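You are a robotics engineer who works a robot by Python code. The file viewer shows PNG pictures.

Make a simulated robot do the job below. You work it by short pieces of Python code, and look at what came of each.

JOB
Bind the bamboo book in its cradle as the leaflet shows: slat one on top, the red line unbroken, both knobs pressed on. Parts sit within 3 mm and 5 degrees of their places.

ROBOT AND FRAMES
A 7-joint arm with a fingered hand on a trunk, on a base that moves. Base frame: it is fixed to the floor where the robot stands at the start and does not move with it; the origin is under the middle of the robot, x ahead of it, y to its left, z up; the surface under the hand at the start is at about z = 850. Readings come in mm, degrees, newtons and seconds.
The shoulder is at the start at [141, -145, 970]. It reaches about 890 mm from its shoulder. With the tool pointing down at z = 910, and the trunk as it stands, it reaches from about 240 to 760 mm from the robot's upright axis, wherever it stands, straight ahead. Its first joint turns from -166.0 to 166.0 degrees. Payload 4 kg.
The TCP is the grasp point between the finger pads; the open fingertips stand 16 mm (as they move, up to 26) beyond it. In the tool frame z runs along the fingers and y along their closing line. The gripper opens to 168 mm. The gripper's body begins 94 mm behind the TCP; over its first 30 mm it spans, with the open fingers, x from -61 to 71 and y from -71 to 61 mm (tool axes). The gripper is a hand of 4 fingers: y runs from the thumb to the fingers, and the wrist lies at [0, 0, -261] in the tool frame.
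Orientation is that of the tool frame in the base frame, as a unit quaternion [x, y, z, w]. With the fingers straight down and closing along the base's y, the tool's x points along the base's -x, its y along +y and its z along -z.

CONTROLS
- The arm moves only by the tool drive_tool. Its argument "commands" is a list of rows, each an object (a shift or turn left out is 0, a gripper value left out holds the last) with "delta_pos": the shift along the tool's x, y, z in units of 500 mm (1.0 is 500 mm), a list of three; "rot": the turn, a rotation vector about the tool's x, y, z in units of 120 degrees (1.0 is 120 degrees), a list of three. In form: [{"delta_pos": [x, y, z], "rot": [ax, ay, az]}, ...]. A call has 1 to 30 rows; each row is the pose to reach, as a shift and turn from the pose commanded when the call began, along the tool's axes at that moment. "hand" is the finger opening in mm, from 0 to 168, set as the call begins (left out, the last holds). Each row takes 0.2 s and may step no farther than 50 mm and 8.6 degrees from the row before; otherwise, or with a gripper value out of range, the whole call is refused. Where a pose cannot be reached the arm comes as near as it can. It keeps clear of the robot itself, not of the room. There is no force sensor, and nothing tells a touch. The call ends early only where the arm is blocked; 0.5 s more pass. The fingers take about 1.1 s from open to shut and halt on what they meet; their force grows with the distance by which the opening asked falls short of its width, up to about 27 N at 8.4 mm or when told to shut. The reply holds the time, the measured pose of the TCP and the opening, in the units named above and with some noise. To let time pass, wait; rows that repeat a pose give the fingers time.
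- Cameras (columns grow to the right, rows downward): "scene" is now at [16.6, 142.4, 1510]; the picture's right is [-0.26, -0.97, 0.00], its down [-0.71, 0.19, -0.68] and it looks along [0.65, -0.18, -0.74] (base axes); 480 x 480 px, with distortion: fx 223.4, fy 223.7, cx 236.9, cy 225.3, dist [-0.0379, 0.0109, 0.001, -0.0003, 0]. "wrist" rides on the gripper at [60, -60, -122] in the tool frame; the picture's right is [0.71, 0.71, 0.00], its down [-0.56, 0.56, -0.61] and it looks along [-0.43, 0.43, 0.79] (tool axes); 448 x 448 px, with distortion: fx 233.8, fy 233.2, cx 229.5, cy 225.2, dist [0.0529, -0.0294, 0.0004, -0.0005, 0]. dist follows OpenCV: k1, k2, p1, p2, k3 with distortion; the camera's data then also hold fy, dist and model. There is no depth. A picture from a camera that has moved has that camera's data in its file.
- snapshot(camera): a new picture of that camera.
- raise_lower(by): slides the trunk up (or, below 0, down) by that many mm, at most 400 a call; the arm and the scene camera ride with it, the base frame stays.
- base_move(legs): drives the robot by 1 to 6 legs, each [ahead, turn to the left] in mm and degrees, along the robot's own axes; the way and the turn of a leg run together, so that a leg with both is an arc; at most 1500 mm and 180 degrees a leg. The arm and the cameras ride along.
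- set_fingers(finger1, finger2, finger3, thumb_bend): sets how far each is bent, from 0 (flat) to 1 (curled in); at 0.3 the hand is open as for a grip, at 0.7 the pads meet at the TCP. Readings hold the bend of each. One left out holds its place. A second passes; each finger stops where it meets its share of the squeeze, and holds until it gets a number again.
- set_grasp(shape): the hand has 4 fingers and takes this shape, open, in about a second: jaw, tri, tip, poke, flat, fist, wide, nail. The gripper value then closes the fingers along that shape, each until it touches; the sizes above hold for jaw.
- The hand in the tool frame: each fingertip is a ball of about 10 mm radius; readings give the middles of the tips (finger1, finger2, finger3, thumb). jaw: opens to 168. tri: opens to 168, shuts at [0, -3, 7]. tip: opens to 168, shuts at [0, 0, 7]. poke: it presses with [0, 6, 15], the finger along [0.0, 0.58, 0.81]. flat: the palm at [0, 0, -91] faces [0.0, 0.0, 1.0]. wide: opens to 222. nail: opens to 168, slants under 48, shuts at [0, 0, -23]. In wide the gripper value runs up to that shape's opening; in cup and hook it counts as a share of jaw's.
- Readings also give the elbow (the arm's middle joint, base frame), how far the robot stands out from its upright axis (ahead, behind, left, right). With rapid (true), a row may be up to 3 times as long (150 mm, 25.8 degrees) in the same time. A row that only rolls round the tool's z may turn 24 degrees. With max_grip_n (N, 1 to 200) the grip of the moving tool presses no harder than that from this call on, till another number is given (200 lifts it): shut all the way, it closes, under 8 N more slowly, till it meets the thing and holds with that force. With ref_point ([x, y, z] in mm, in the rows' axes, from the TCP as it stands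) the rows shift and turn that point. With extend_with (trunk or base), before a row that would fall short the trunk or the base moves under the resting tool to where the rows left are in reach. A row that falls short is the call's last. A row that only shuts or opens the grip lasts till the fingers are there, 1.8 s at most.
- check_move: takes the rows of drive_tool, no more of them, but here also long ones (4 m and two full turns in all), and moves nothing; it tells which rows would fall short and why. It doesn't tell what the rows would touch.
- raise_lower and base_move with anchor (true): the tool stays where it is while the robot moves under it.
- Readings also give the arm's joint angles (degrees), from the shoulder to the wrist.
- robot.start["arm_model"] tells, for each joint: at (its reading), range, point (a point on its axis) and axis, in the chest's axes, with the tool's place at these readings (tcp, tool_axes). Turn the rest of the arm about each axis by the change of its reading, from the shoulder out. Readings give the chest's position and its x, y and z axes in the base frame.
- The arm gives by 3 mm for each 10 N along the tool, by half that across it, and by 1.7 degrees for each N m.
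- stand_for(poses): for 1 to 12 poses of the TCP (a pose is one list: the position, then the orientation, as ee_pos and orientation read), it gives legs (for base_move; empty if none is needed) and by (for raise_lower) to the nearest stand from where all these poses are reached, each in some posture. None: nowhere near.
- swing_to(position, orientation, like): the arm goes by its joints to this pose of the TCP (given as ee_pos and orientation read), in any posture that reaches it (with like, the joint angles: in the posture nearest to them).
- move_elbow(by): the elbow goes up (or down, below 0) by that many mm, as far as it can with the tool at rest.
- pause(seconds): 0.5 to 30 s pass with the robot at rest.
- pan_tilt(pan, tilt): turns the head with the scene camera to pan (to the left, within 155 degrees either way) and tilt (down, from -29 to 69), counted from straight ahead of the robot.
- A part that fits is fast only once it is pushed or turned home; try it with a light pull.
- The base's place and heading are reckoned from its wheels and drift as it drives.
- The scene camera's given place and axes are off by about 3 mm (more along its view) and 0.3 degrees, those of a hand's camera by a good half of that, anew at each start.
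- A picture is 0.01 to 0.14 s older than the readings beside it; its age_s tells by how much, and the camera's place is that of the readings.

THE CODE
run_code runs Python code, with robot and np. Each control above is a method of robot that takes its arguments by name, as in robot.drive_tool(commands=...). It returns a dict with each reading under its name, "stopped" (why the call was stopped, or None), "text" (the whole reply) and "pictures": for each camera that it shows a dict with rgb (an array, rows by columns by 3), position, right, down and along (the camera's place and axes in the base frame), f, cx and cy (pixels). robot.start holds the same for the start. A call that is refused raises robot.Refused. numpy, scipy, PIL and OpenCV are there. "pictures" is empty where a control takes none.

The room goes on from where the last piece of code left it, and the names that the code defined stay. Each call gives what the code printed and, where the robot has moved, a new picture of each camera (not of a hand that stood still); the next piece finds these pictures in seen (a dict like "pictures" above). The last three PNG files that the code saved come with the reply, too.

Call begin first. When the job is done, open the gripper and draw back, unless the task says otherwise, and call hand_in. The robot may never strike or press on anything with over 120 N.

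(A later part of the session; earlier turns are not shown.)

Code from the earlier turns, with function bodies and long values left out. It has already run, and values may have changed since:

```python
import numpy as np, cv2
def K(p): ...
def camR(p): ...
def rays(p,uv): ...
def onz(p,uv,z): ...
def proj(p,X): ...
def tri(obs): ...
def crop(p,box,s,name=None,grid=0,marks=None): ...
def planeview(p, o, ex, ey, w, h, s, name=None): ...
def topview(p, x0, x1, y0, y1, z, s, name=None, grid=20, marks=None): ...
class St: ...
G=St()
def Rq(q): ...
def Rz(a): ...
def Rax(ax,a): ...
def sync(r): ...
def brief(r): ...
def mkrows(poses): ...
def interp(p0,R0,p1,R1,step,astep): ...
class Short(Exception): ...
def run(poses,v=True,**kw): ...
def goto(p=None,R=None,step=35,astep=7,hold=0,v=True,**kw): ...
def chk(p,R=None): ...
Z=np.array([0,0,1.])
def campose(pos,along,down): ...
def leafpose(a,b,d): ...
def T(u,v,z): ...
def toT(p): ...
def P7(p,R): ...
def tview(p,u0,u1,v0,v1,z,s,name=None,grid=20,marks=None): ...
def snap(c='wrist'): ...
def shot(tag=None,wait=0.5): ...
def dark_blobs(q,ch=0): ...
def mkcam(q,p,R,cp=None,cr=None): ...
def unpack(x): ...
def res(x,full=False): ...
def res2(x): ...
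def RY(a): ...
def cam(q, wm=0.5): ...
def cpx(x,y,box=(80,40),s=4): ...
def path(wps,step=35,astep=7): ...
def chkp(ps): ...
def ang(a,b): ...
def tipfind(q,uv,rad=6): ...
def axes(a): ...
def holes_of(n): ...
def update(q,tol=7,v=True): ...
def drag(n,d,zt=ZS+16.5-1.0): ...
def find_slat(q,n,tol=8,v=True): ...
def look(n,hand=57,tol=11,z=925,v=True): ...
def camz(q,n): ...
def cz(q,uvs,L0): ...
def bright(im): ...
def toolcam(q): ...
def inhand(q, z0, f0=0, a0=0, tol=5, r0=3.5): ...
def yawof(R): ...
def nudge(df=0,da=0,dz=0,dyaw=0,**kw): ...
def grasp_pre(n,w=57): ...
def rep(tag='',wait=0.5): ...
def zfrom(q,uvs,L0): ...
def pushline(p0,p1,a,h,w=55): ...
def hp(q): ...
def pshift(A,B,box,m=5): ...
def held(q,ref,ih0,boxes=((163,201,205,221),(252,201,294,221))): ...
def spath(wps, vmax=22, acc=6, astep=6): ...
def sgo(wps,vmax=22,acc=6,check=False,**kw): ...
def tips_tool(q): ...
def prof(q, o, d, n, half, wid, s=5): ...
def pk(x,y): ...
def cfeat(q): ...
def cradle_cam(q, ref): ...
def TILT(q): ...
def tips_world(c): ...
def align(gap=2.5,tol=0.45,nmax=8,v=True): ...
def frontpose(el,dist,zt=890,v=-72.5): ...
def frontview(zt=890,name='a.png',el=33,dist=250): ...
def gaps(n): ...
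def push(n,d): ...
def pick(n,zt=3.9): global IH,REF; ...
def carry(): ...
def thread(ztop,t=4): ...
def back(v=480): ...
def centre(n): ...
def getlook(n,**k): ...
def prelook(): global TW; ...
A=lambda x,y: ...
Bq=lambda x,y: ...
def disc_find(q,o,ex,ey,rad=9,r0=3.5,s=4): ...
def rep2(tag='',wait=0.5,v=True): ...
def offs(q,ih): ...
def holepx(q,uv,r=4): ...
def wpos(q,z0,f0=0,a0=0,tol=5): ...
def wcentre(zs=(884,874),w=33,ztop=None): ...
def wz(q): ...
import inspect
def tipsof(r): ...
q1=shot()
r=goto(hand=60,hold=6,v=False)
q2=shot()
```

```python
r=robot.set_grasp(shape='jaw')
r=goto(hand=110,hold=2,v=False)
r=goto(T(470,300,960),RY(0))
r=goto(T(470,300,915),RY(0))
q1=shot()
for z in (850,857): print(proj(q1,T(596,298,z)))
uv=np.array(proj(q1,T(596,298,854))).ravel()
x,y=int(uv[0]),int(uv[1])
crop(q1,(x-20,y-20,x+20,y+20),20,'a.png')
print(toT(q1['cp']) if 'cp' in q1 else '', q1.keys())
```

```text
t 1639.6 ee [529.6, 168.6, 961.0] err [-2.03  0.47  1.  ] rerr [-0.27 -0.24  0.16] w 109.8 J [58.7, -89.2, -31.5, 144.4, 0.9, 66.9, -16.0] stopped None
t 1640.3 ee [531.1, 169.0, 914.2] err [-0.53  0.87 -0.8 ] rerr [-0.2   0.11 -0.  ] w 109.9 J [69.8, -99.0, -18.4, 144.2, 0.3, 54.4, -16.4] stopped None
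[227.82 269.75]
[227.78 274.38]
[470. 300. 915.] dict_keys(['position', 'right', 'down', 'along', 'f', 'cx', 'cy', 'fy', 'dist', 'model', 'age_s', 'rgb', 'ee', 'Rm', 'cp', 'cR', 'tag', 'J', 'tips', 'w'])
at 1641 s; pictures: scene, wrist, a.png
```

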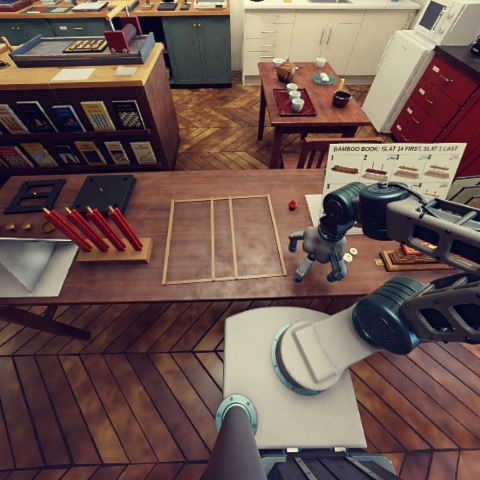

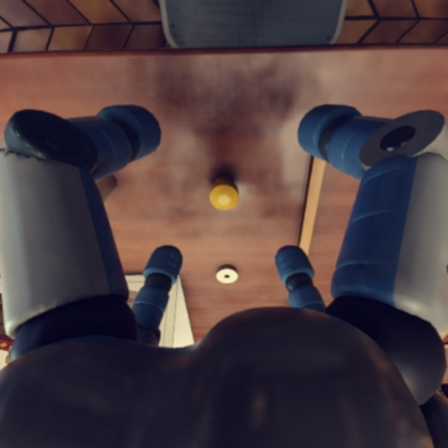

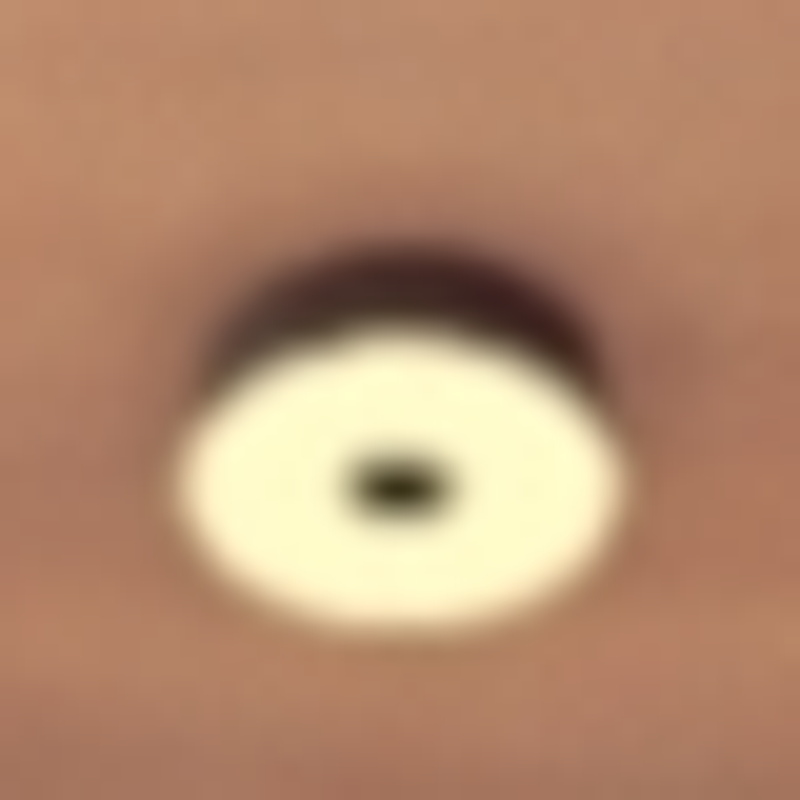

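```python
r=goto(T(470,300,960),RY(0),v=False)
r=goto(T(596,298,950),RY(-60),hand=38)
r=robot.set_grasp(shape='tip')
r=goto(hand=38,hold=5,v=False)
r=goto(T(596,298,890),hold=1)
q=shot()
zt=q['ee'][2]-857
res=wpos(q,zt,tol=8); print(zt,res)
print(q['tips'],q['w'])
crop(q,(112,112,336,336),4,'a.png')
```

```text
t 1643.9 ee [651.9, 134.9, 948.9] err [-0.92  1.31 -1.1 ] rerr [ 0.21 -0.14 -0.25] w 38.5 J [65.4, -82.8, 0.9, 117.6, -0.4, 61.5, 32.6] stopped None
t 1649.1 ee [652.7, 133.6, 889.1] err [-0.12  0.01 -0.9 ] rerr [ 0.2   0.11 -0.1 ] w 38.0 J [65.3, -82.7, 7.1, 123.7, -0.2, 49.2, 32.3] stopped None
32.200000000000045 (array([2.87, 0.06]), np.float32(1.7138984), np.float64(3.2630564979568626), np.float64(0.03933087966997404))
[[ 124.2    0.5  -12.7]
 [   0.3   28.4    6.1]
 [-123.9    0.6  -12.9]
 [   0.3  -28.     7.5]] 38.0
at 1650 s; pictures: scene, wrist, a.png
```

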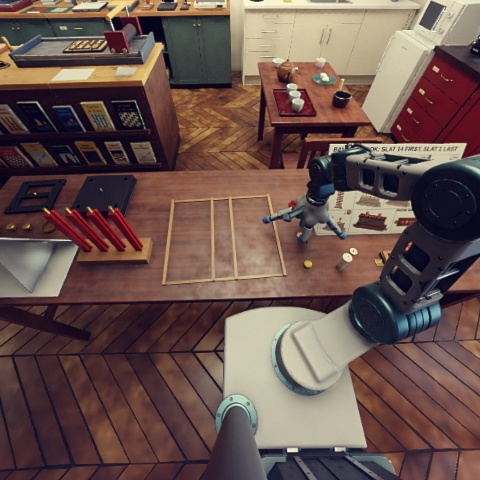

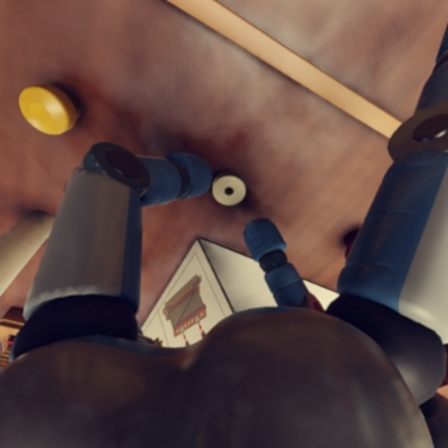

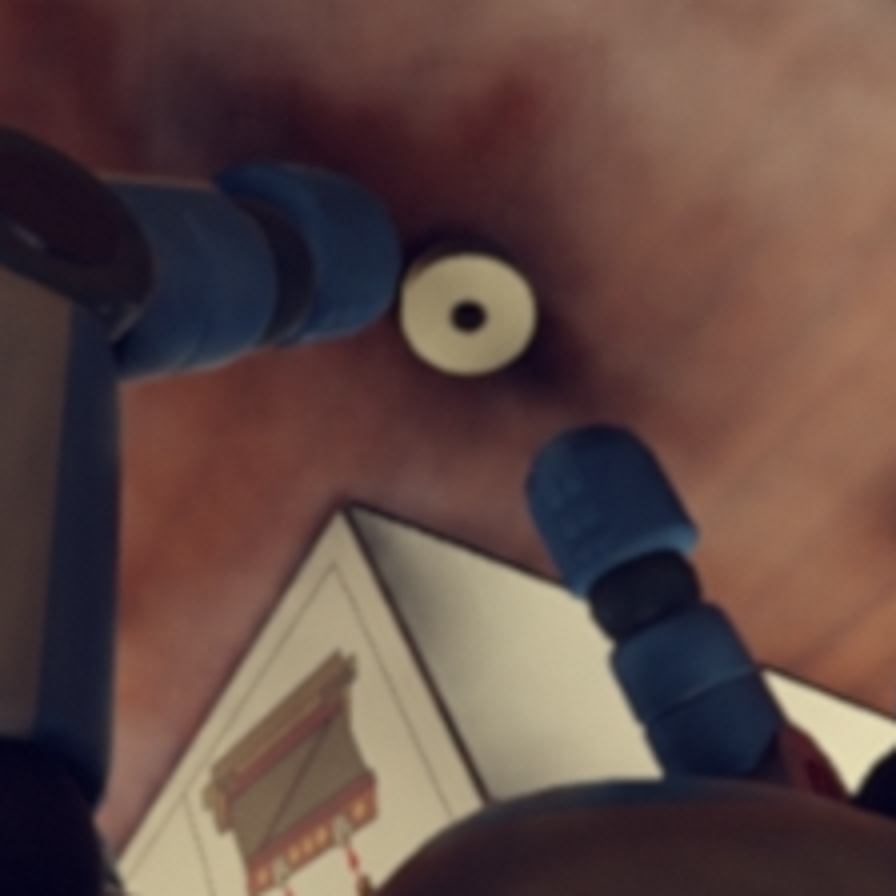

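```python
def st(tag='',pic=False):
    q=shot()
    zt=q['ee'][2]-857
    try: res=wpos(q,zt,tol=8)[0]
    except Exception as e: res=None
    print(tag,'cmd z %.1f ee z %.1f'%(G.p[2],q['ee'][2]),'w',q['w'],'f2',q['tips'][1],'th',q['tips'][3],'washer',np.round(res,1) if res is not None else None)
    return q
nudge(df=2.8,dz=-14,v=False); q=st()
nudge(dz=-6,v=False); q=st()
for i in range(3):
    nudge(dz=-2,v=False); q=st()
crop(q,(168,140,308,280),6,'a.png')
```

```text
Traceback (most recent call last):
  File "code116", line 9, in <module>
    nudge(df=2.8,dz=-14,v=False); q=st()
    ~~~~~^^^^^^^^^^^^^^^^^^^^^^^
  File "code43", line 17, in nudge
    return goto(G.p+G.R@(EF*df+EA*da)+Z*dz,Rz(dyaw)@G.R,v=False,**kw)
TypeError: goto() got multiple values for keyword argument 'v'
at 1650 s; pictures: none, as the robot has not moved
```

```python
nudge(df=2.8,dz=-14); q=st()
nudge(dz=-6); q=st()
for i in range(3):
    nudge(dz=-2); q=st()
crop(q,(168,140,308,280),6,'a.png')
```

```text
cmd z 876.0 ee z 876.1 w 38.0 f2 [ 0.3 28.4  6.1] th [  0.3 -28.    7.5] washer [-1.3 -0.5]
 cmd z 870.0 ee z 872.3 w 38.0 f2 [ 0.3 28.4  6.1] th [  0.3 -28.    7.5] washer [ 0.8 -0.6]
 cmd z 868.0 ee z 867.7 w 38.0 f2 [ 0.3 28.4  6.1] th [  0.3 -28.    7.5] washer [-0.7 -0.2]
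 cmd z 866.0 ee z 866.6 w 38.5 f2 [ 0.3 28.4  6.1] th [  0.3 -28.    7.5] washer [-0.5 -0.1]
 cmd z 864.0 ee z 866.7 w 37.2 f2 [-0.7 27.5  6.7] th [ -0.4 -27.3   7.5] washer [-0.5 -0.1]
at 1655 s; pictures: scene, wrist, a.png
```

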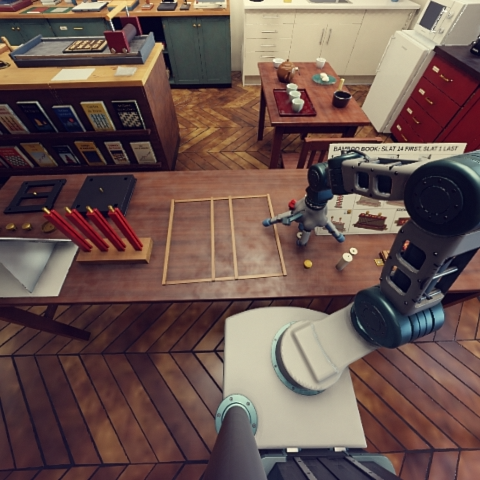

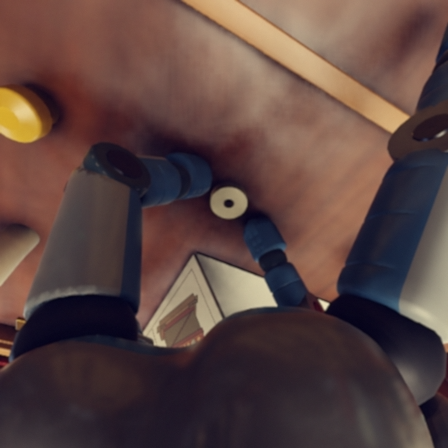

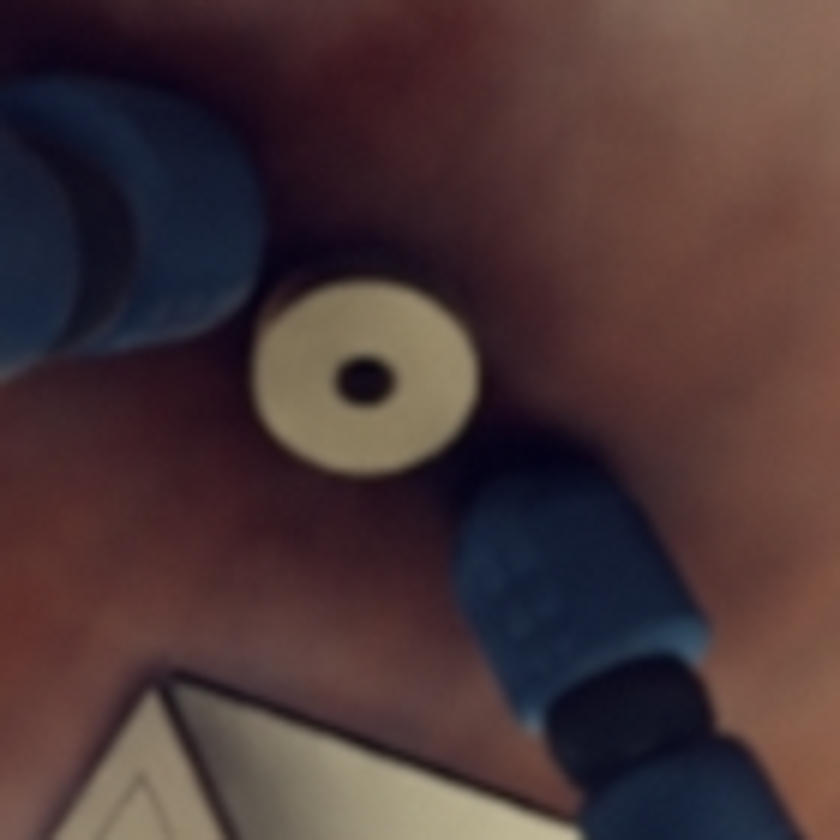

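```python
nudge(dz=1.3); q=st()
qs=[]
for h in (28,24,20,16):
    goto(hand=h,hold=5,v=False,max_grip_n=8); q=st('h=%d'%h); qs.append(q)
from PIL import Image
im=np.vstack([np.hstack([qs[0]['rgb'][160:260,180:280],qs[1]['rgb'][160:260,180:280]]),np.hstack([qs[2]['rgb'][160:260,180:280],qs[3]['rgb'][160:260,180:280]])])
im=(255*(im/255.)**0.6).astype(np.uint8)
Image.fromarray(im).resize((1000,1000),Image.BICUBIC).save('a.png')
```

```text
cmd z 865.3 ee z 866.7 w 38.0 f2 [-0.7 27.5  6.7] th [  0.4 -29.2   6.1] washer [-0.4  0.3]
h=28 cmd z 865.3 ee z 866.8 w 26.1 f2 [-0.1 19.   6.2] th [  0.  -21.    5.8] washer [-0.6  0.9]
h=24 cmd z 865.3 ee z 866.2 w 25.8 f2 [-0.1 16.5  5.1] th [  0.4 -20.3   4.8] washer [-0.9  0.6]
h=20 cmd z 865.3 ee z 866.2 w 25.8 f2 [-0.1 16.5  5.1] th [  0.4 -20.3   4.8] washer [-0.9  0.7]
h=16 cmd z 865.3 ee z 866.2 w 25.8 f2 [-0.1 16.5  5.1] th [  0.4 -20.3   4.8] washer [-0.9  0.6]
at 1664 s; pictures: scene, wrist, a.png
```

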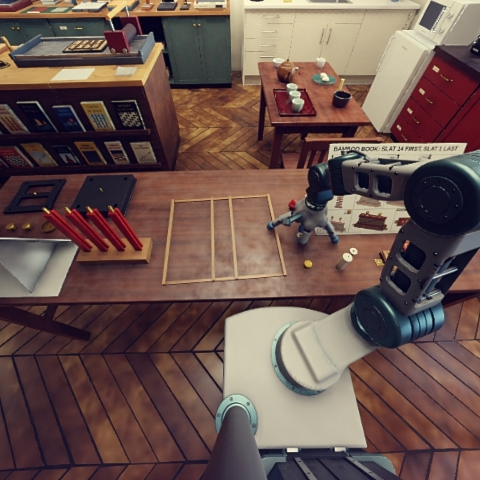

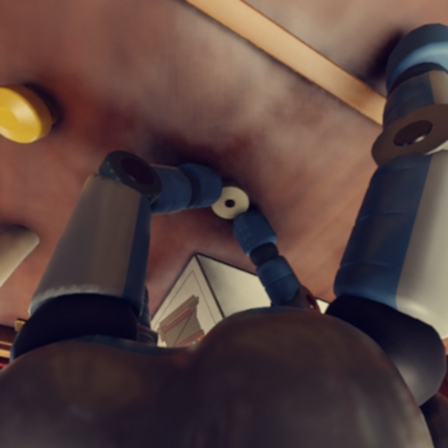

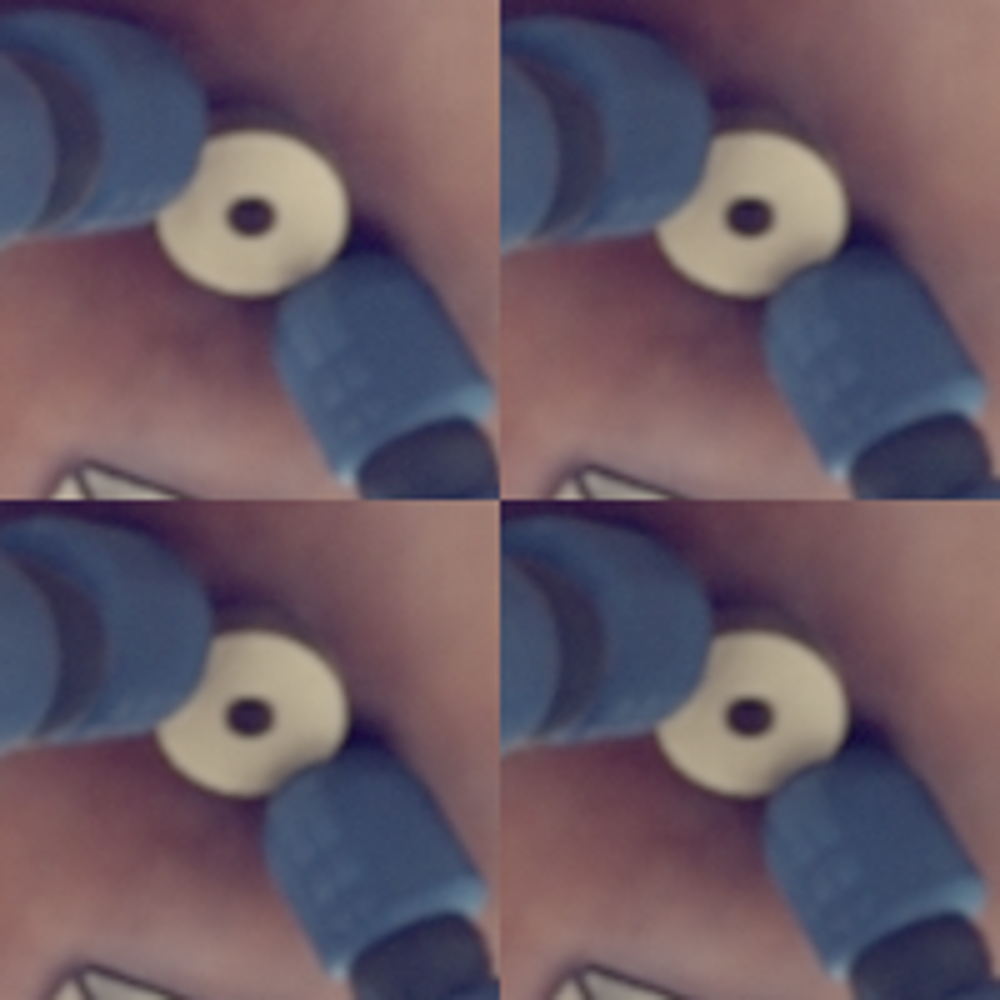

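```python
r=robot.pause(seconds=0.5); print(r['text'])
for dz in (3,3,4):
    nudge(dz=dz); q=st(); print(q['tips'][0],q['tips'][2], wz(q))
crop(q,(168,140,308,280),6,'a.png')
```

```text
t: 1664.6
ee_pos: [653.4, 130.5, 866.2]
orientation: [0.866, 0.499, 0.001, -0.001]
width: 25.8
shape: tip
bend: [0.19, 0.67, 0.18, 0.64]
fingertips: [[107.7, -0.1, -1.1], [-0.1, 16.5, 5.1], [-108.7, 0.9, -0.7], [0.4, -20.3, 4.8]]
joint angles: [67.9, -84.9, 11.3, 123.4, -0.2, 45.2, 31.8]
elbow: [422.5, 124.3, 1300.9]
trunk travel left (down, up): [-538.0, 52.0]
robot x, y, heading: [253.7, 299.9, -15.7]
stands out: [494.0, 255.0, 267.0, 267.0]
chest position: [260.1, 302.2, 1051.8]
chest axes: [[0.9638, -0.2665, 0.0001], [0.2665, 0.9638, 0.0], [-0.0001, 0.0, 1.0]]
head pan, tilt: [0.0, 55.0]
 cmd z 868.3 ee z 868.6 w 23.9 f2 [ 0.3 14.7  3.7] th [  0.1 -18.5   5. ] washer [-0.4  0.8]
[109.7   0.   -2.5] [-108.7    0.9   -0.7] (np.float64(12.208985107360846), np.float64(0.7889255288282877), np.float32(0.88417244))
 cmd z 871.3 ee z 871.9 w 20.2 f2 [ 0.1 10.2  1.8] th [ -0.2 -14.1   3. ] washer [-0.8 -0.7]
[115.6  -0.9  -4.3] [-113.5    0.3   -5.1] (np.float64(15.708536231742098), np.float64(-0.11014781967810894), np.float32(-0.017308712))
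 cmd z 875.3 ee z 875.1 w 18.8 f2 [ 0.1 10.2  1.8] th [  0.8 -13.8   3.7] washer [6.5 0.4]
[102.9   0.2   2.2] [-95.9  -0.3   5.9] (np.float64(7.873261983422559), np.float64(0.24052994715250223), np.float32(0.15575624))
at 1668 s; pictures: scene, wrist, a.png
```

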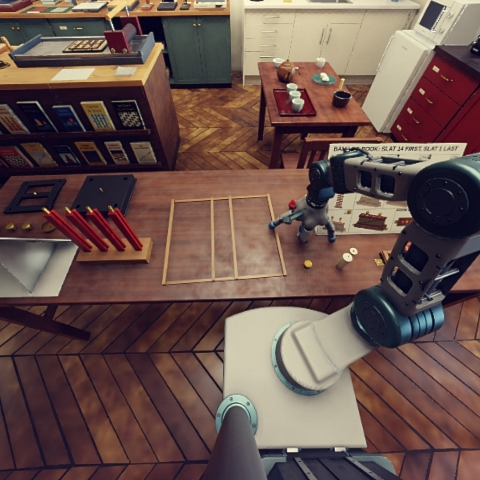

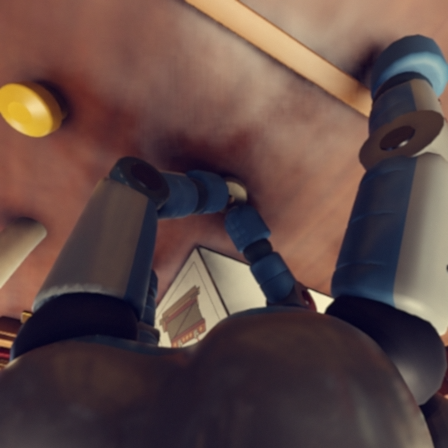

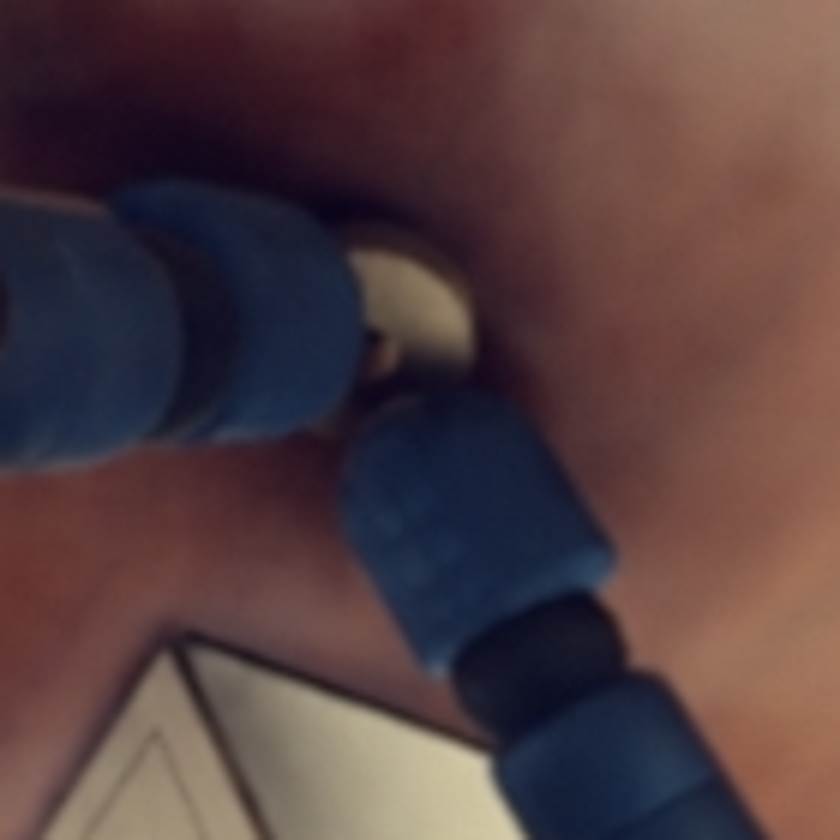

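```python
for dz in (4,5):
    nudge(dz=dz); q=st(); print(q['tips'][0],q['tips'][2])
bright(q) if False else None
im=(255*(q['rgb'][150:260,175:285]/255.)**0.6).astype(np.uint8)
Image.fromarray(im).resize((990,990),Image.BICUBIC).save('a.png')
```

```text
cmd z 879.3 ee z 878.8 w 18.8 f2 [ 0.1 10.2  1.8] th [  0.8 -13.8   3.7] washer [ 2.5 -0.9]
[98.2  0.2  4.9] [-95.9  -0.3   5.9]
 cmd z 884.3 ee z 884.6 w 18.8 f2 [ 0.1 10.2  1.8] th [  0.8 -13.8   3.7] washer [ 4.  -5.8]
[98.2  0.2  4.9] [-95.9  -0.3   5.9]
at 1670 s; pictures: scene, wrist, a.png
```

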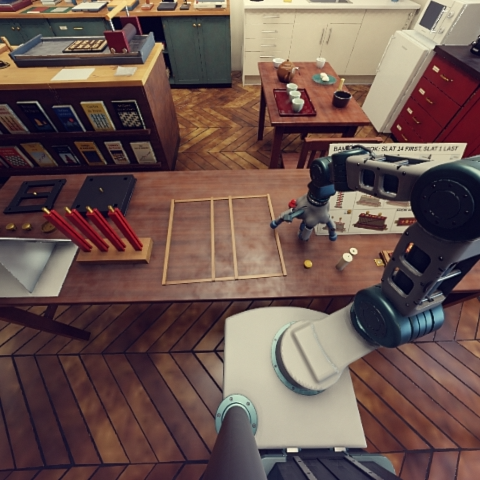

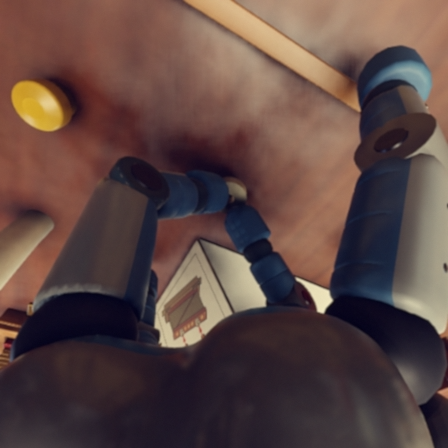

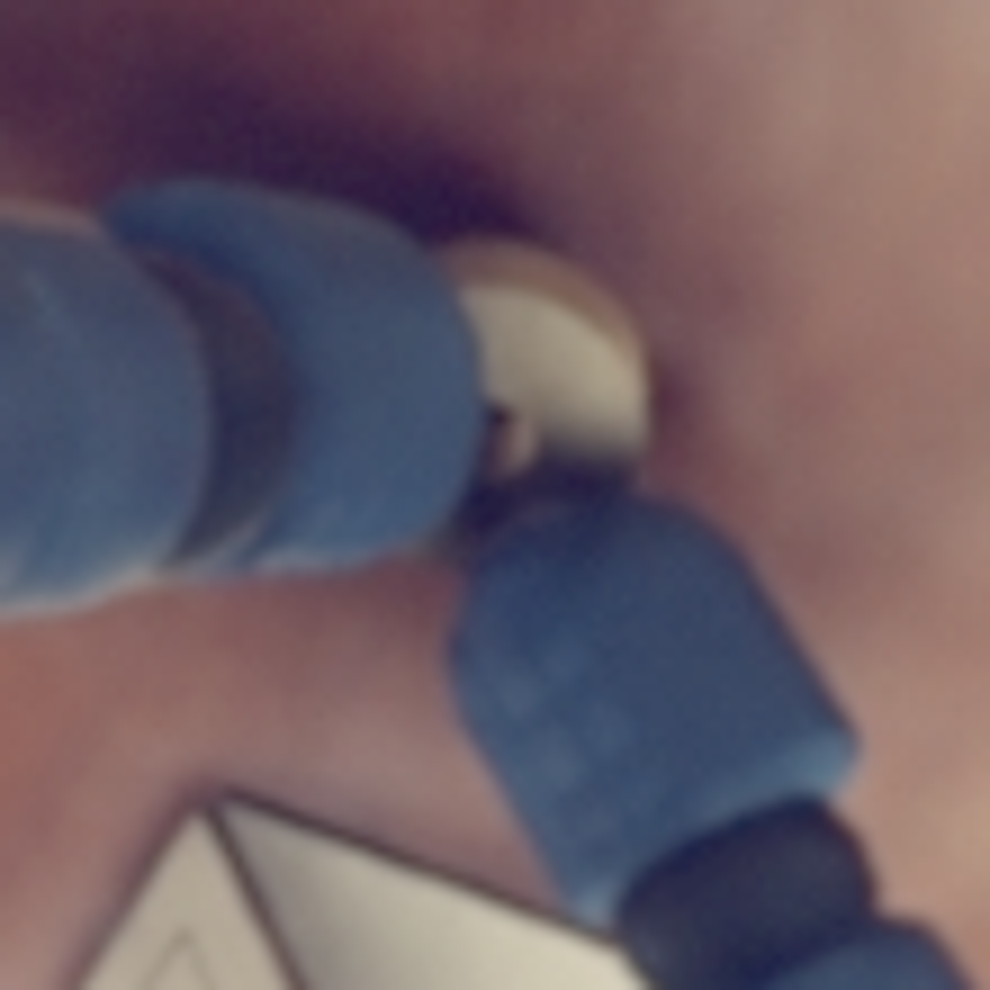

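```python
def zoom(q,box=(175,150,285,260),name='a.png',g=0.6,s=9,marks=None):
    x0,y0,x1,y1=box
    im=(255*(q['rgb'][y0:y1,x0:x1]/255.)**g).astype(np.uint8)
    I=Image.fromarray(im).resize(((x1-x0)*s,(y1-y0)*s),Image.BICUBIC)
    if marks is not None:
        from PIL import ImageDraw
        d=ImageDraw.Draw(I)
        for m in marks:
            x=(m[0]-x0+0.5)*s;y=(m[1]-y0+0.5)*s
            c=m[2] if len(m)>2 else 'red'
            d.ellipse((x-2,y-2,x+2,y+2),fill=c)
    I.save(name)
p0=toT(G.p); print(p0)
r=sgo([(T(p0[0],p0[1],898),G.R)],vmax=5,acc=2)
r=sgo([(T(580,383,898),G.R)],vmax=8,acc=2)
q=st()
r=sgo([(T(580,383,898),RY(-5)),(T(580,383,898),RY(51))],vmax=8,acc=2)
q=st(); print(q['tips'],q['J'])
zoom(q)
```

```text
[597.4  295.58 884.3 ]
 cmd z 898.0 ee z 898.5 w 18.8 f2 [ 0.1 10.2  1.8] th [  0.8 -13.8   3.7] washer [ 4.7 -2.8]
 cmd z 898.0 ee z 898.6 w 18.8 f2 [ 0.1 10.2  1.8] th [  0.8 -13.8   3.7] washer [-6.3  3.1]
[[ 98.2   0.2   4.9]
 [  0.1  10.2   1.8]
 [-95.9  -0.3   5.9]
 [  0.8 -13.8   3.7]] [55.1, -88.2, 4.0, 125.0, 0.1, 50.9, -63.3]
at 1681 s; pictures: scene, wrist, a.png
```

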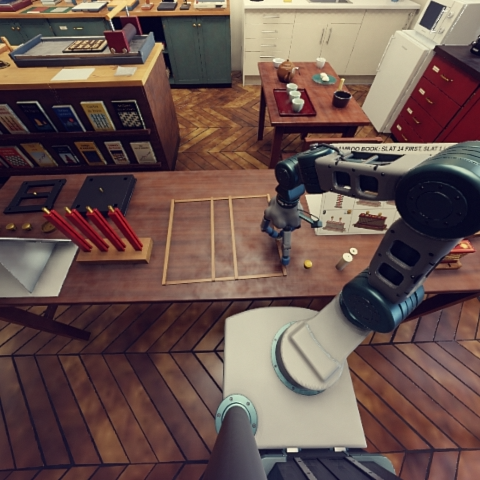

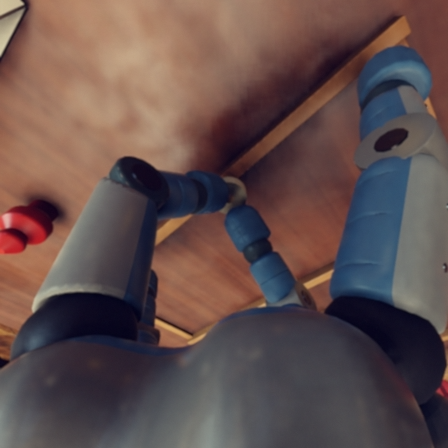

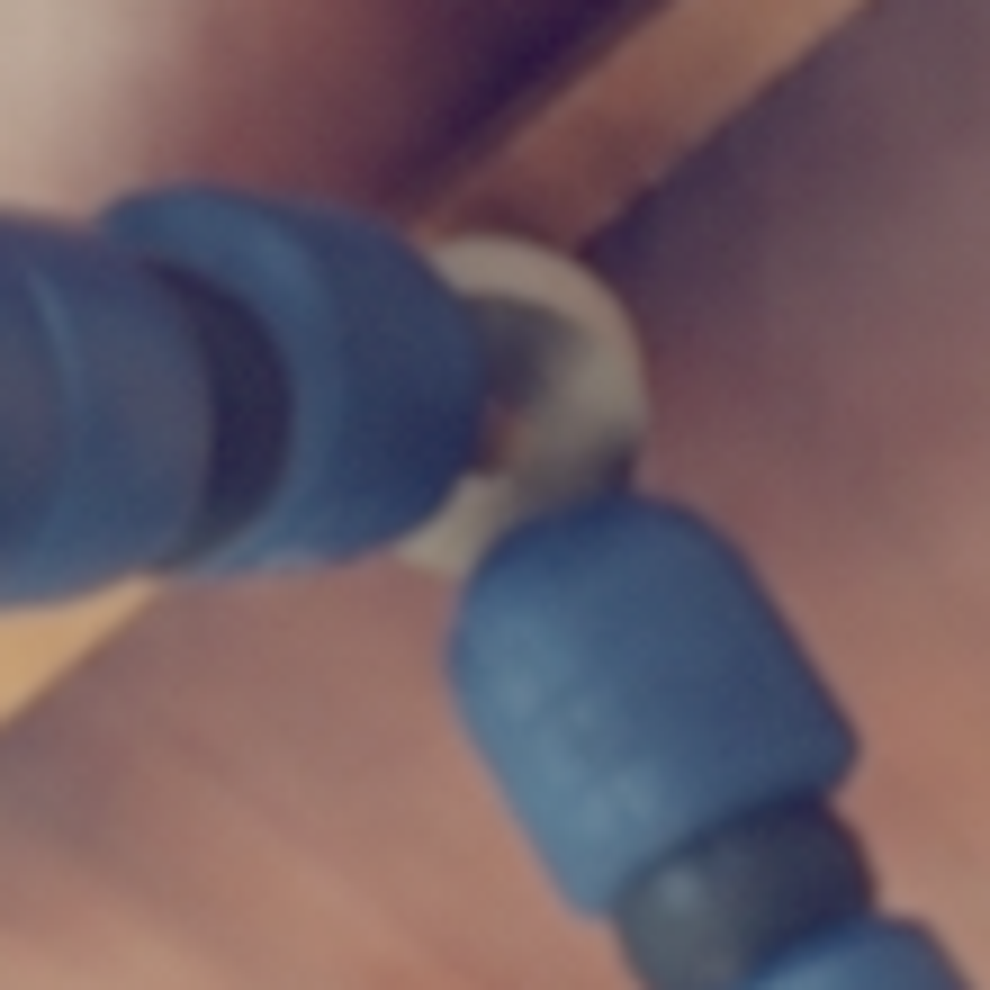

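```python
from scipy.optimize import least_squares
from scipy.spatial.transform import Rotation as Rot
def z2p(P,box=(175,150),s=9): return np.array(P,float)/s+np.array(box)-0.5
def t2b(q,X): return q['ee']+np.atleast_2d(X)@q['Rm'].T
def b2t(q,X): return (np.atleast_2d(X)-q['ee'])@q['Rm']
def circ(c,n,r,N=180):
    n=n/np.linalg.norm(n); a=np.cross(n,[0,1,0]); a/=np.linalg.norm(a); b=np.cross(n,a)
    t=np.linspace(0,2*np.pi,N,endpoint=False)
    return c+r*(np.outer(np.cos(t),a)+np.outer(np.sin(t),b))
def pj(q,X): return np.array([np.ravel(proj(q,x)) for x in X]) 
try:
    test=np.array(proj(q,t2b(q,circ(np.zeros(3),np.array([0,0,1.]),12)))); print(test.shape)
    def pj(q,X): return np.array(proj(q,X))
except Exception as e: print(e)
bot=z2p([(440,255),(480,238),(530,240),(580,265),(620,315)])
top=z2p([(470,290),(520,292),(570,314),(610,350),(640,410),(400,548),(440,575)])
hole=z2p([(535,435),(525,462),(500,475),(520,410)])
def res(x):
    c=x[:3]; n=np.array([x[3],x[4],1.]); n/=np.linalg.norm(n)
    out=[]
    for P,cc,rr in ((bot,c+6.5*n,12),(top,c,12),(hole,c,3.2)):
        C=pj(q,t2b(q,circ(cc,n,rr,360)))
        out+=list(np.min(np.linalg.norm(P[:,None]-C[None],axis=2),axis=1))
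    out.append((c[1]+1.8)*0.3); out.append(x[4]*2)
    return out
s=least_squares(res,[0,-1.8,14,0.3,0],diff_step=1e-2); print(s.x,np.round(s.fun,2))
c=s.x[:3]; n=np.array([s.x[3],s.x[4],1.]); n/=np.linalg.norm(n)
mk=[(*p,'red') for p in pj(q,t2b(q,circ(c,n,12,40)))]+[(*p,'lime') for p in pj(q,t2b(q,circ(c+6.5*n,n,12,40)))]+[(*p,'red') for p in pj(q,t2b(q,circ(c,n,3.2,12)))]
zoom(q,marks=mk)
for P in ([(680,0),(550,110),(420,220),(0,620)],[(870,0),(730,130),(600,235),(0,725),(150,595)]):
    print([np.round(b2t(q,onz(q,p,861.6))[0],1) for p in z2p(P)])
```

```text
(180, 2)
[ 4.01 -4.74 10.4   0.09  0.11] [ 0.35  0.84  1.14  0.56  0.85  0.46  0.08  0.16  0.42  0.77  0.14  0.87  0.69  0.27  0.04  0.51 -0.88  0.23]
[array([ 30. , -10.1,  37. ]), array([ 17.1, -10.8,  37. ]), array([  3.2, -11.5,  37. ]), array([-53.2, -11.1,  37. ])]
[array([40.1, -0. , 37. ]), array([25.9,  0.3, 37. ]), array([12.6, -0.4, 37. ]), array([-63.3,  -3.5,  37. ]), array([-41.2,  -3.2,  37. ])]
at 1681 s; pictures: a.png
```

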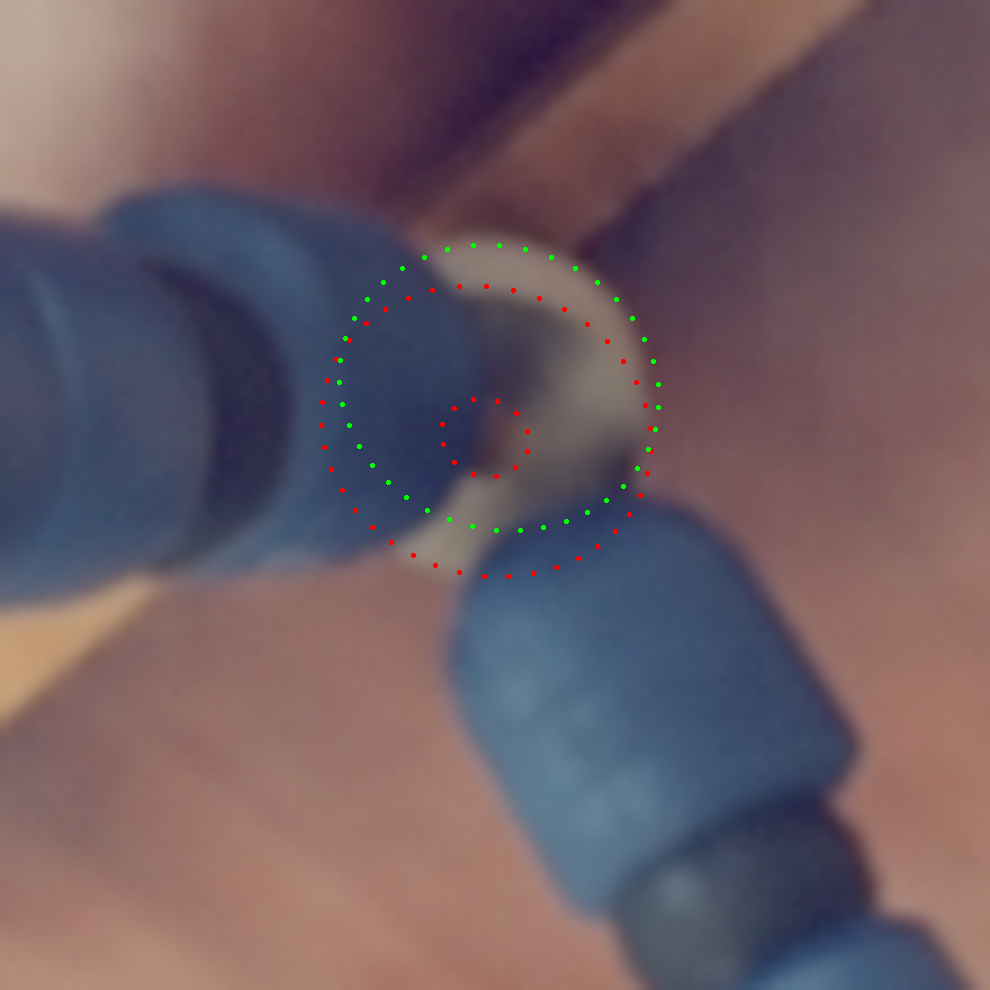

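```python
r=goto(G.p+G.R@np.array([0,-3.5,0])-Z*9,v=False,hold=1); q=st(); qs=[q]
for dz in (-3,-2,-2):
    nudge(dz=dz); q=st(); qs.append(q); print(q['tips'][0])
def sheet(qs,box=(190,160,280,250),name='a.png',g=0.6,s=6,cols=2):
    x0,y0,x1,y1=box
    ims=[(255*(q['rgb'][y0:y1,x0:x1]/255.)**g).astype(np.uint8) for q in qs]
    while len(ims)%cols: ims.append(ims[0]*0)
    im=np.vstack([np.hstack(ims[i:i+cols]) for i in range(0,len(ims),cols)])
    Image.fromarray(im).resize((im.shape[1]*s,im.shape[0]*s),Image.BICUBIC).save(name)
sheet(qs)
```

```text
cmd z 889.0 ee z 888.9 w 18.8 f2 [ 0.1 10.2  1.8] th [  0.8 -13.8   3.7] washer [ 7.6 -1.8]
 cmd z 886.0 ee z 885.5 w 18.8 f2 [ 0.1 10.2  1.8] th [  0.8 -13.8   3.7] washer [ 6.1 -1.9]
[98.2  0.2  4.9]
 cmd z 884.0 ee z 883.4 w 18.8 f2 [ 0.1 10.2  1.8] th [  0.8 -13.8   3.7] washer [ 7. -4.]
[98.2  0.2  4.9]
 cmd z 882.0 ee z 881.9 w 18.8 f2 [ 0.1 10.2  1.8] th [  0.8 -13.8   3.7] washer [ 6.9 -3.8]
[98.2  0.2  4.9]
at 1685 s; pictures: scene, wrist, a.png
```

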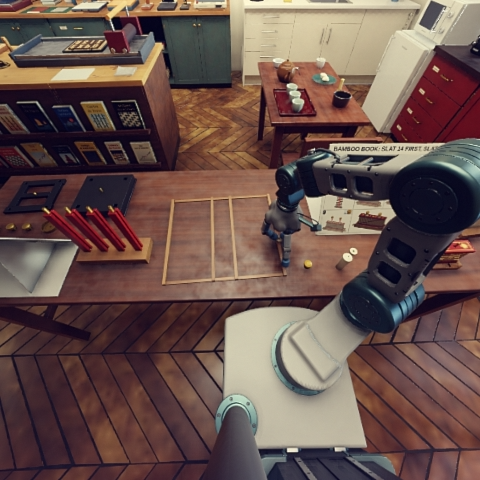

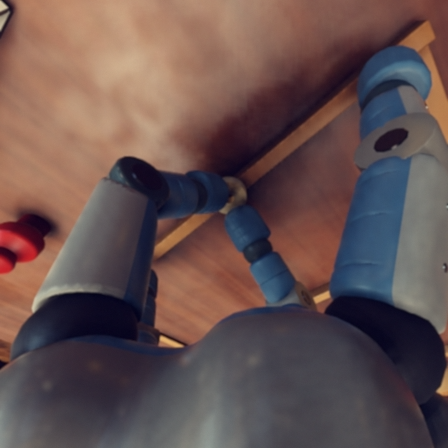

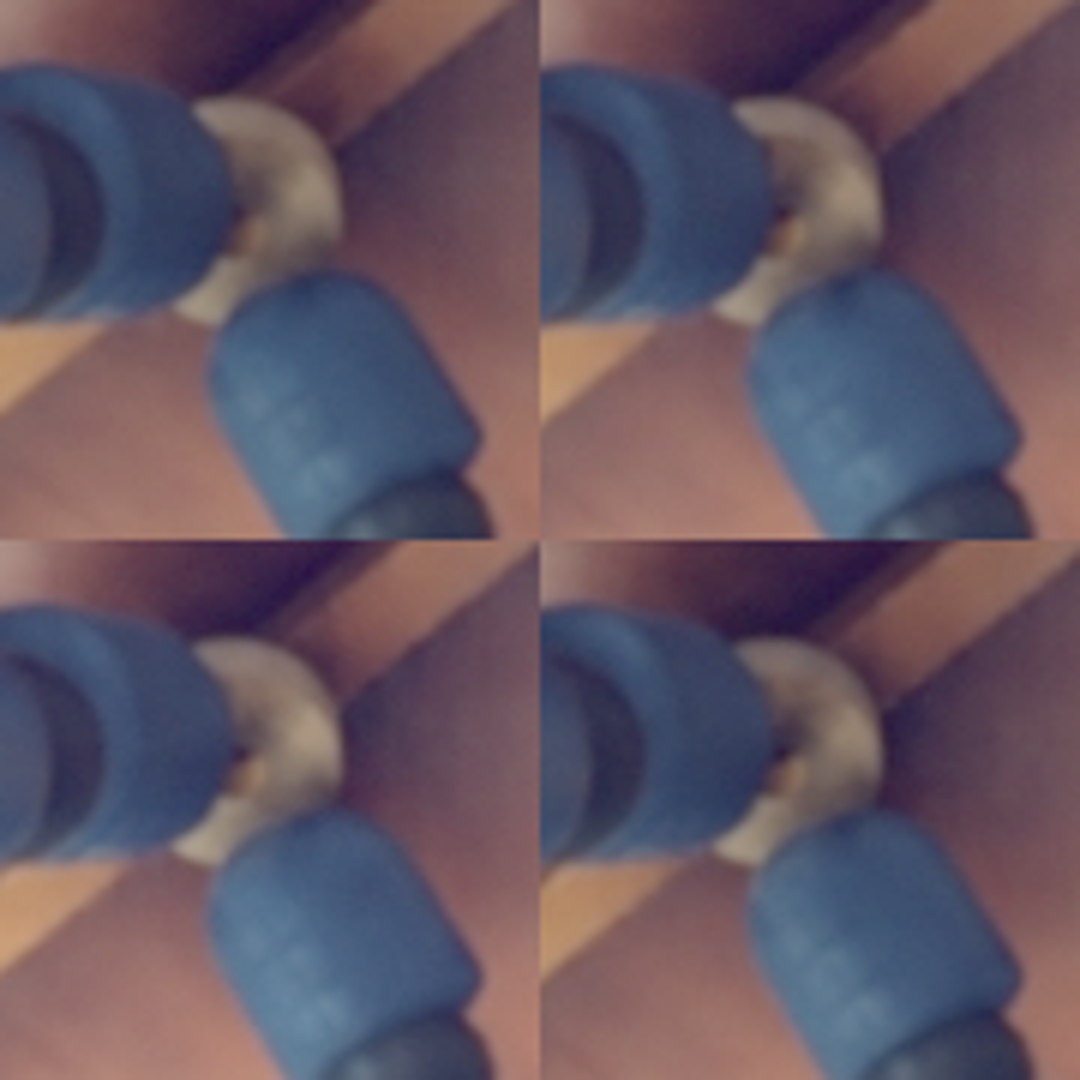

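```python
for P in ([(930-540,540-540),(830-540,630-540),(545-540,868-540)],[(1078-540,555-540),(890-540,705-540),(545-540,975-540),(670-540,868-540)]):
    print([np.round(b2t(q,onz(q,p,861.6))[0],1) for p in z2p(P,(190,160),6)])
qs=[]
for dz in (-2,-1.5,-1.5):
    nudge(dz=dz); q=st(); qs.append(q); print(q['tips'][0],q['tips'][2])
sheet(qs)
```

```text
[array([31.8, -8.5, 20.3]), array([17.6, -8.5, 20.3]), array([-28.7, -10.3,  20.3])]
[array([41.5,  3.6, 20.3]), array([16. ,  2.8, 20.3]), array([-41.8,   0.5,  20.3]), array([-17.9,   0.4,  20.3])]
 cmd z 880.0 ee z 880.7 w 18.2 f2 [0.  8.8 2.3] th [  0.8 -13.8   3.7] washer [ 5.7 -3.7]
[98.2  0.2  4.9] [-95.9  -0.3   5.9]
 cmd z 878.5 ee z 880.6 w 18.4 f2 [0.3 9.4 2.3] th [  0.8 -13.8   3.7] washer [ 6.6 -3.9]
[98.2  0.2  4.9] [-95.9  -0.3   5.9]
 cmd z 877.0 ee z 880.5 w 18.8 f2 [0.3 9.4 2.3] th [  0.8 -13.8   3.7] washer [ 2.8 -2.1]
[98.2  0.2  4.9] [-95.9  -0.3   5.9]
at 1688 s; pictures: scene, wrist, a.png
```

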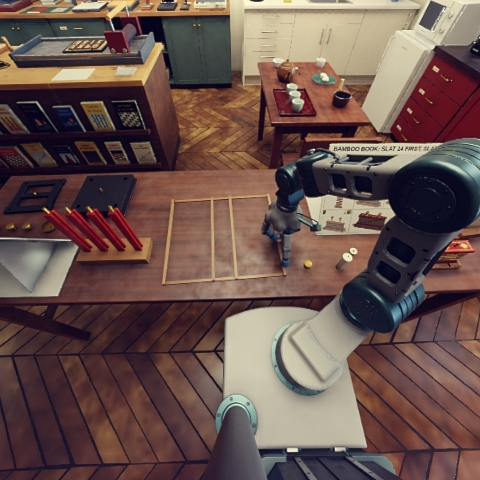

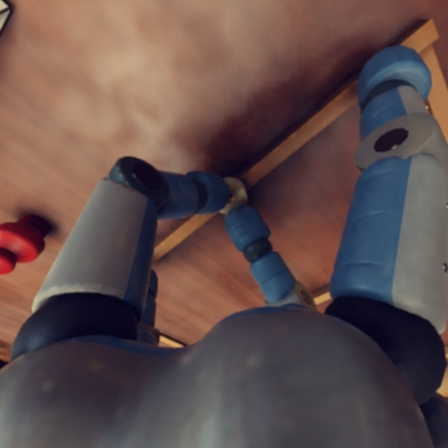

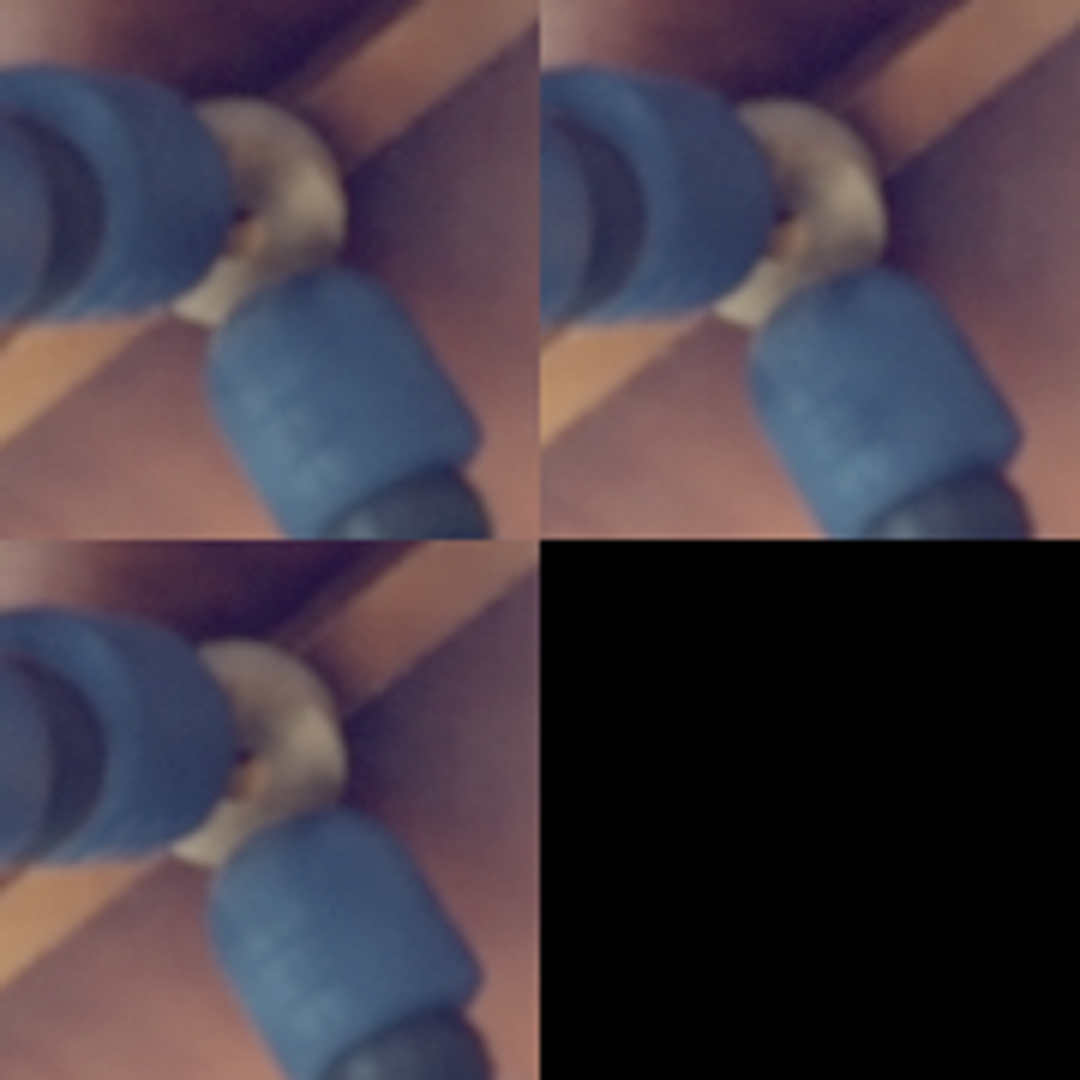

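```python
nudge(dz=2.5); q=st()
qs=[]
for h in (20,24,28,36):
    goto(hand=h,hold=4,v=False); q=st('h=%d'%h); qs.append(q)
sheet(qs)
```

```text
cmd z 879.5 ee z 880.6 w 18.5 f2 [0.3 9.4 2.3] th [  0.8 -13.8   3.7] washer [ 3.3 -2. ]
h=20 cmd z 879.5 ee z 879.7 w 19.2 f2 [-0.3 20.2  7. ] th [ -0.4 -20.4   7.4] washer [ 2.5 -2.5]
h=24 cmd z 879.5 ee z 879.6 w 22.2 f2 [ 0.3 21.   6.4] th [ -0.4 -21.5   7.3] washer [ 3.3 -1.8]
h=28 cmd z 879.5 ee z 879.6 w 26.6 f2 [ 0.5 23.6  6.5] th [ -0.7 -23.8   7.7] washer [4.8 0.1]
h=36 cmd z 879.5 ee z 879.6 w 33.9 f2 [-0.2 28.   6.9] th [  0.2 -28.2   7.1] washer [4.9 0.1]
at 1696 s; pictures: scene, wrist, a.png
```

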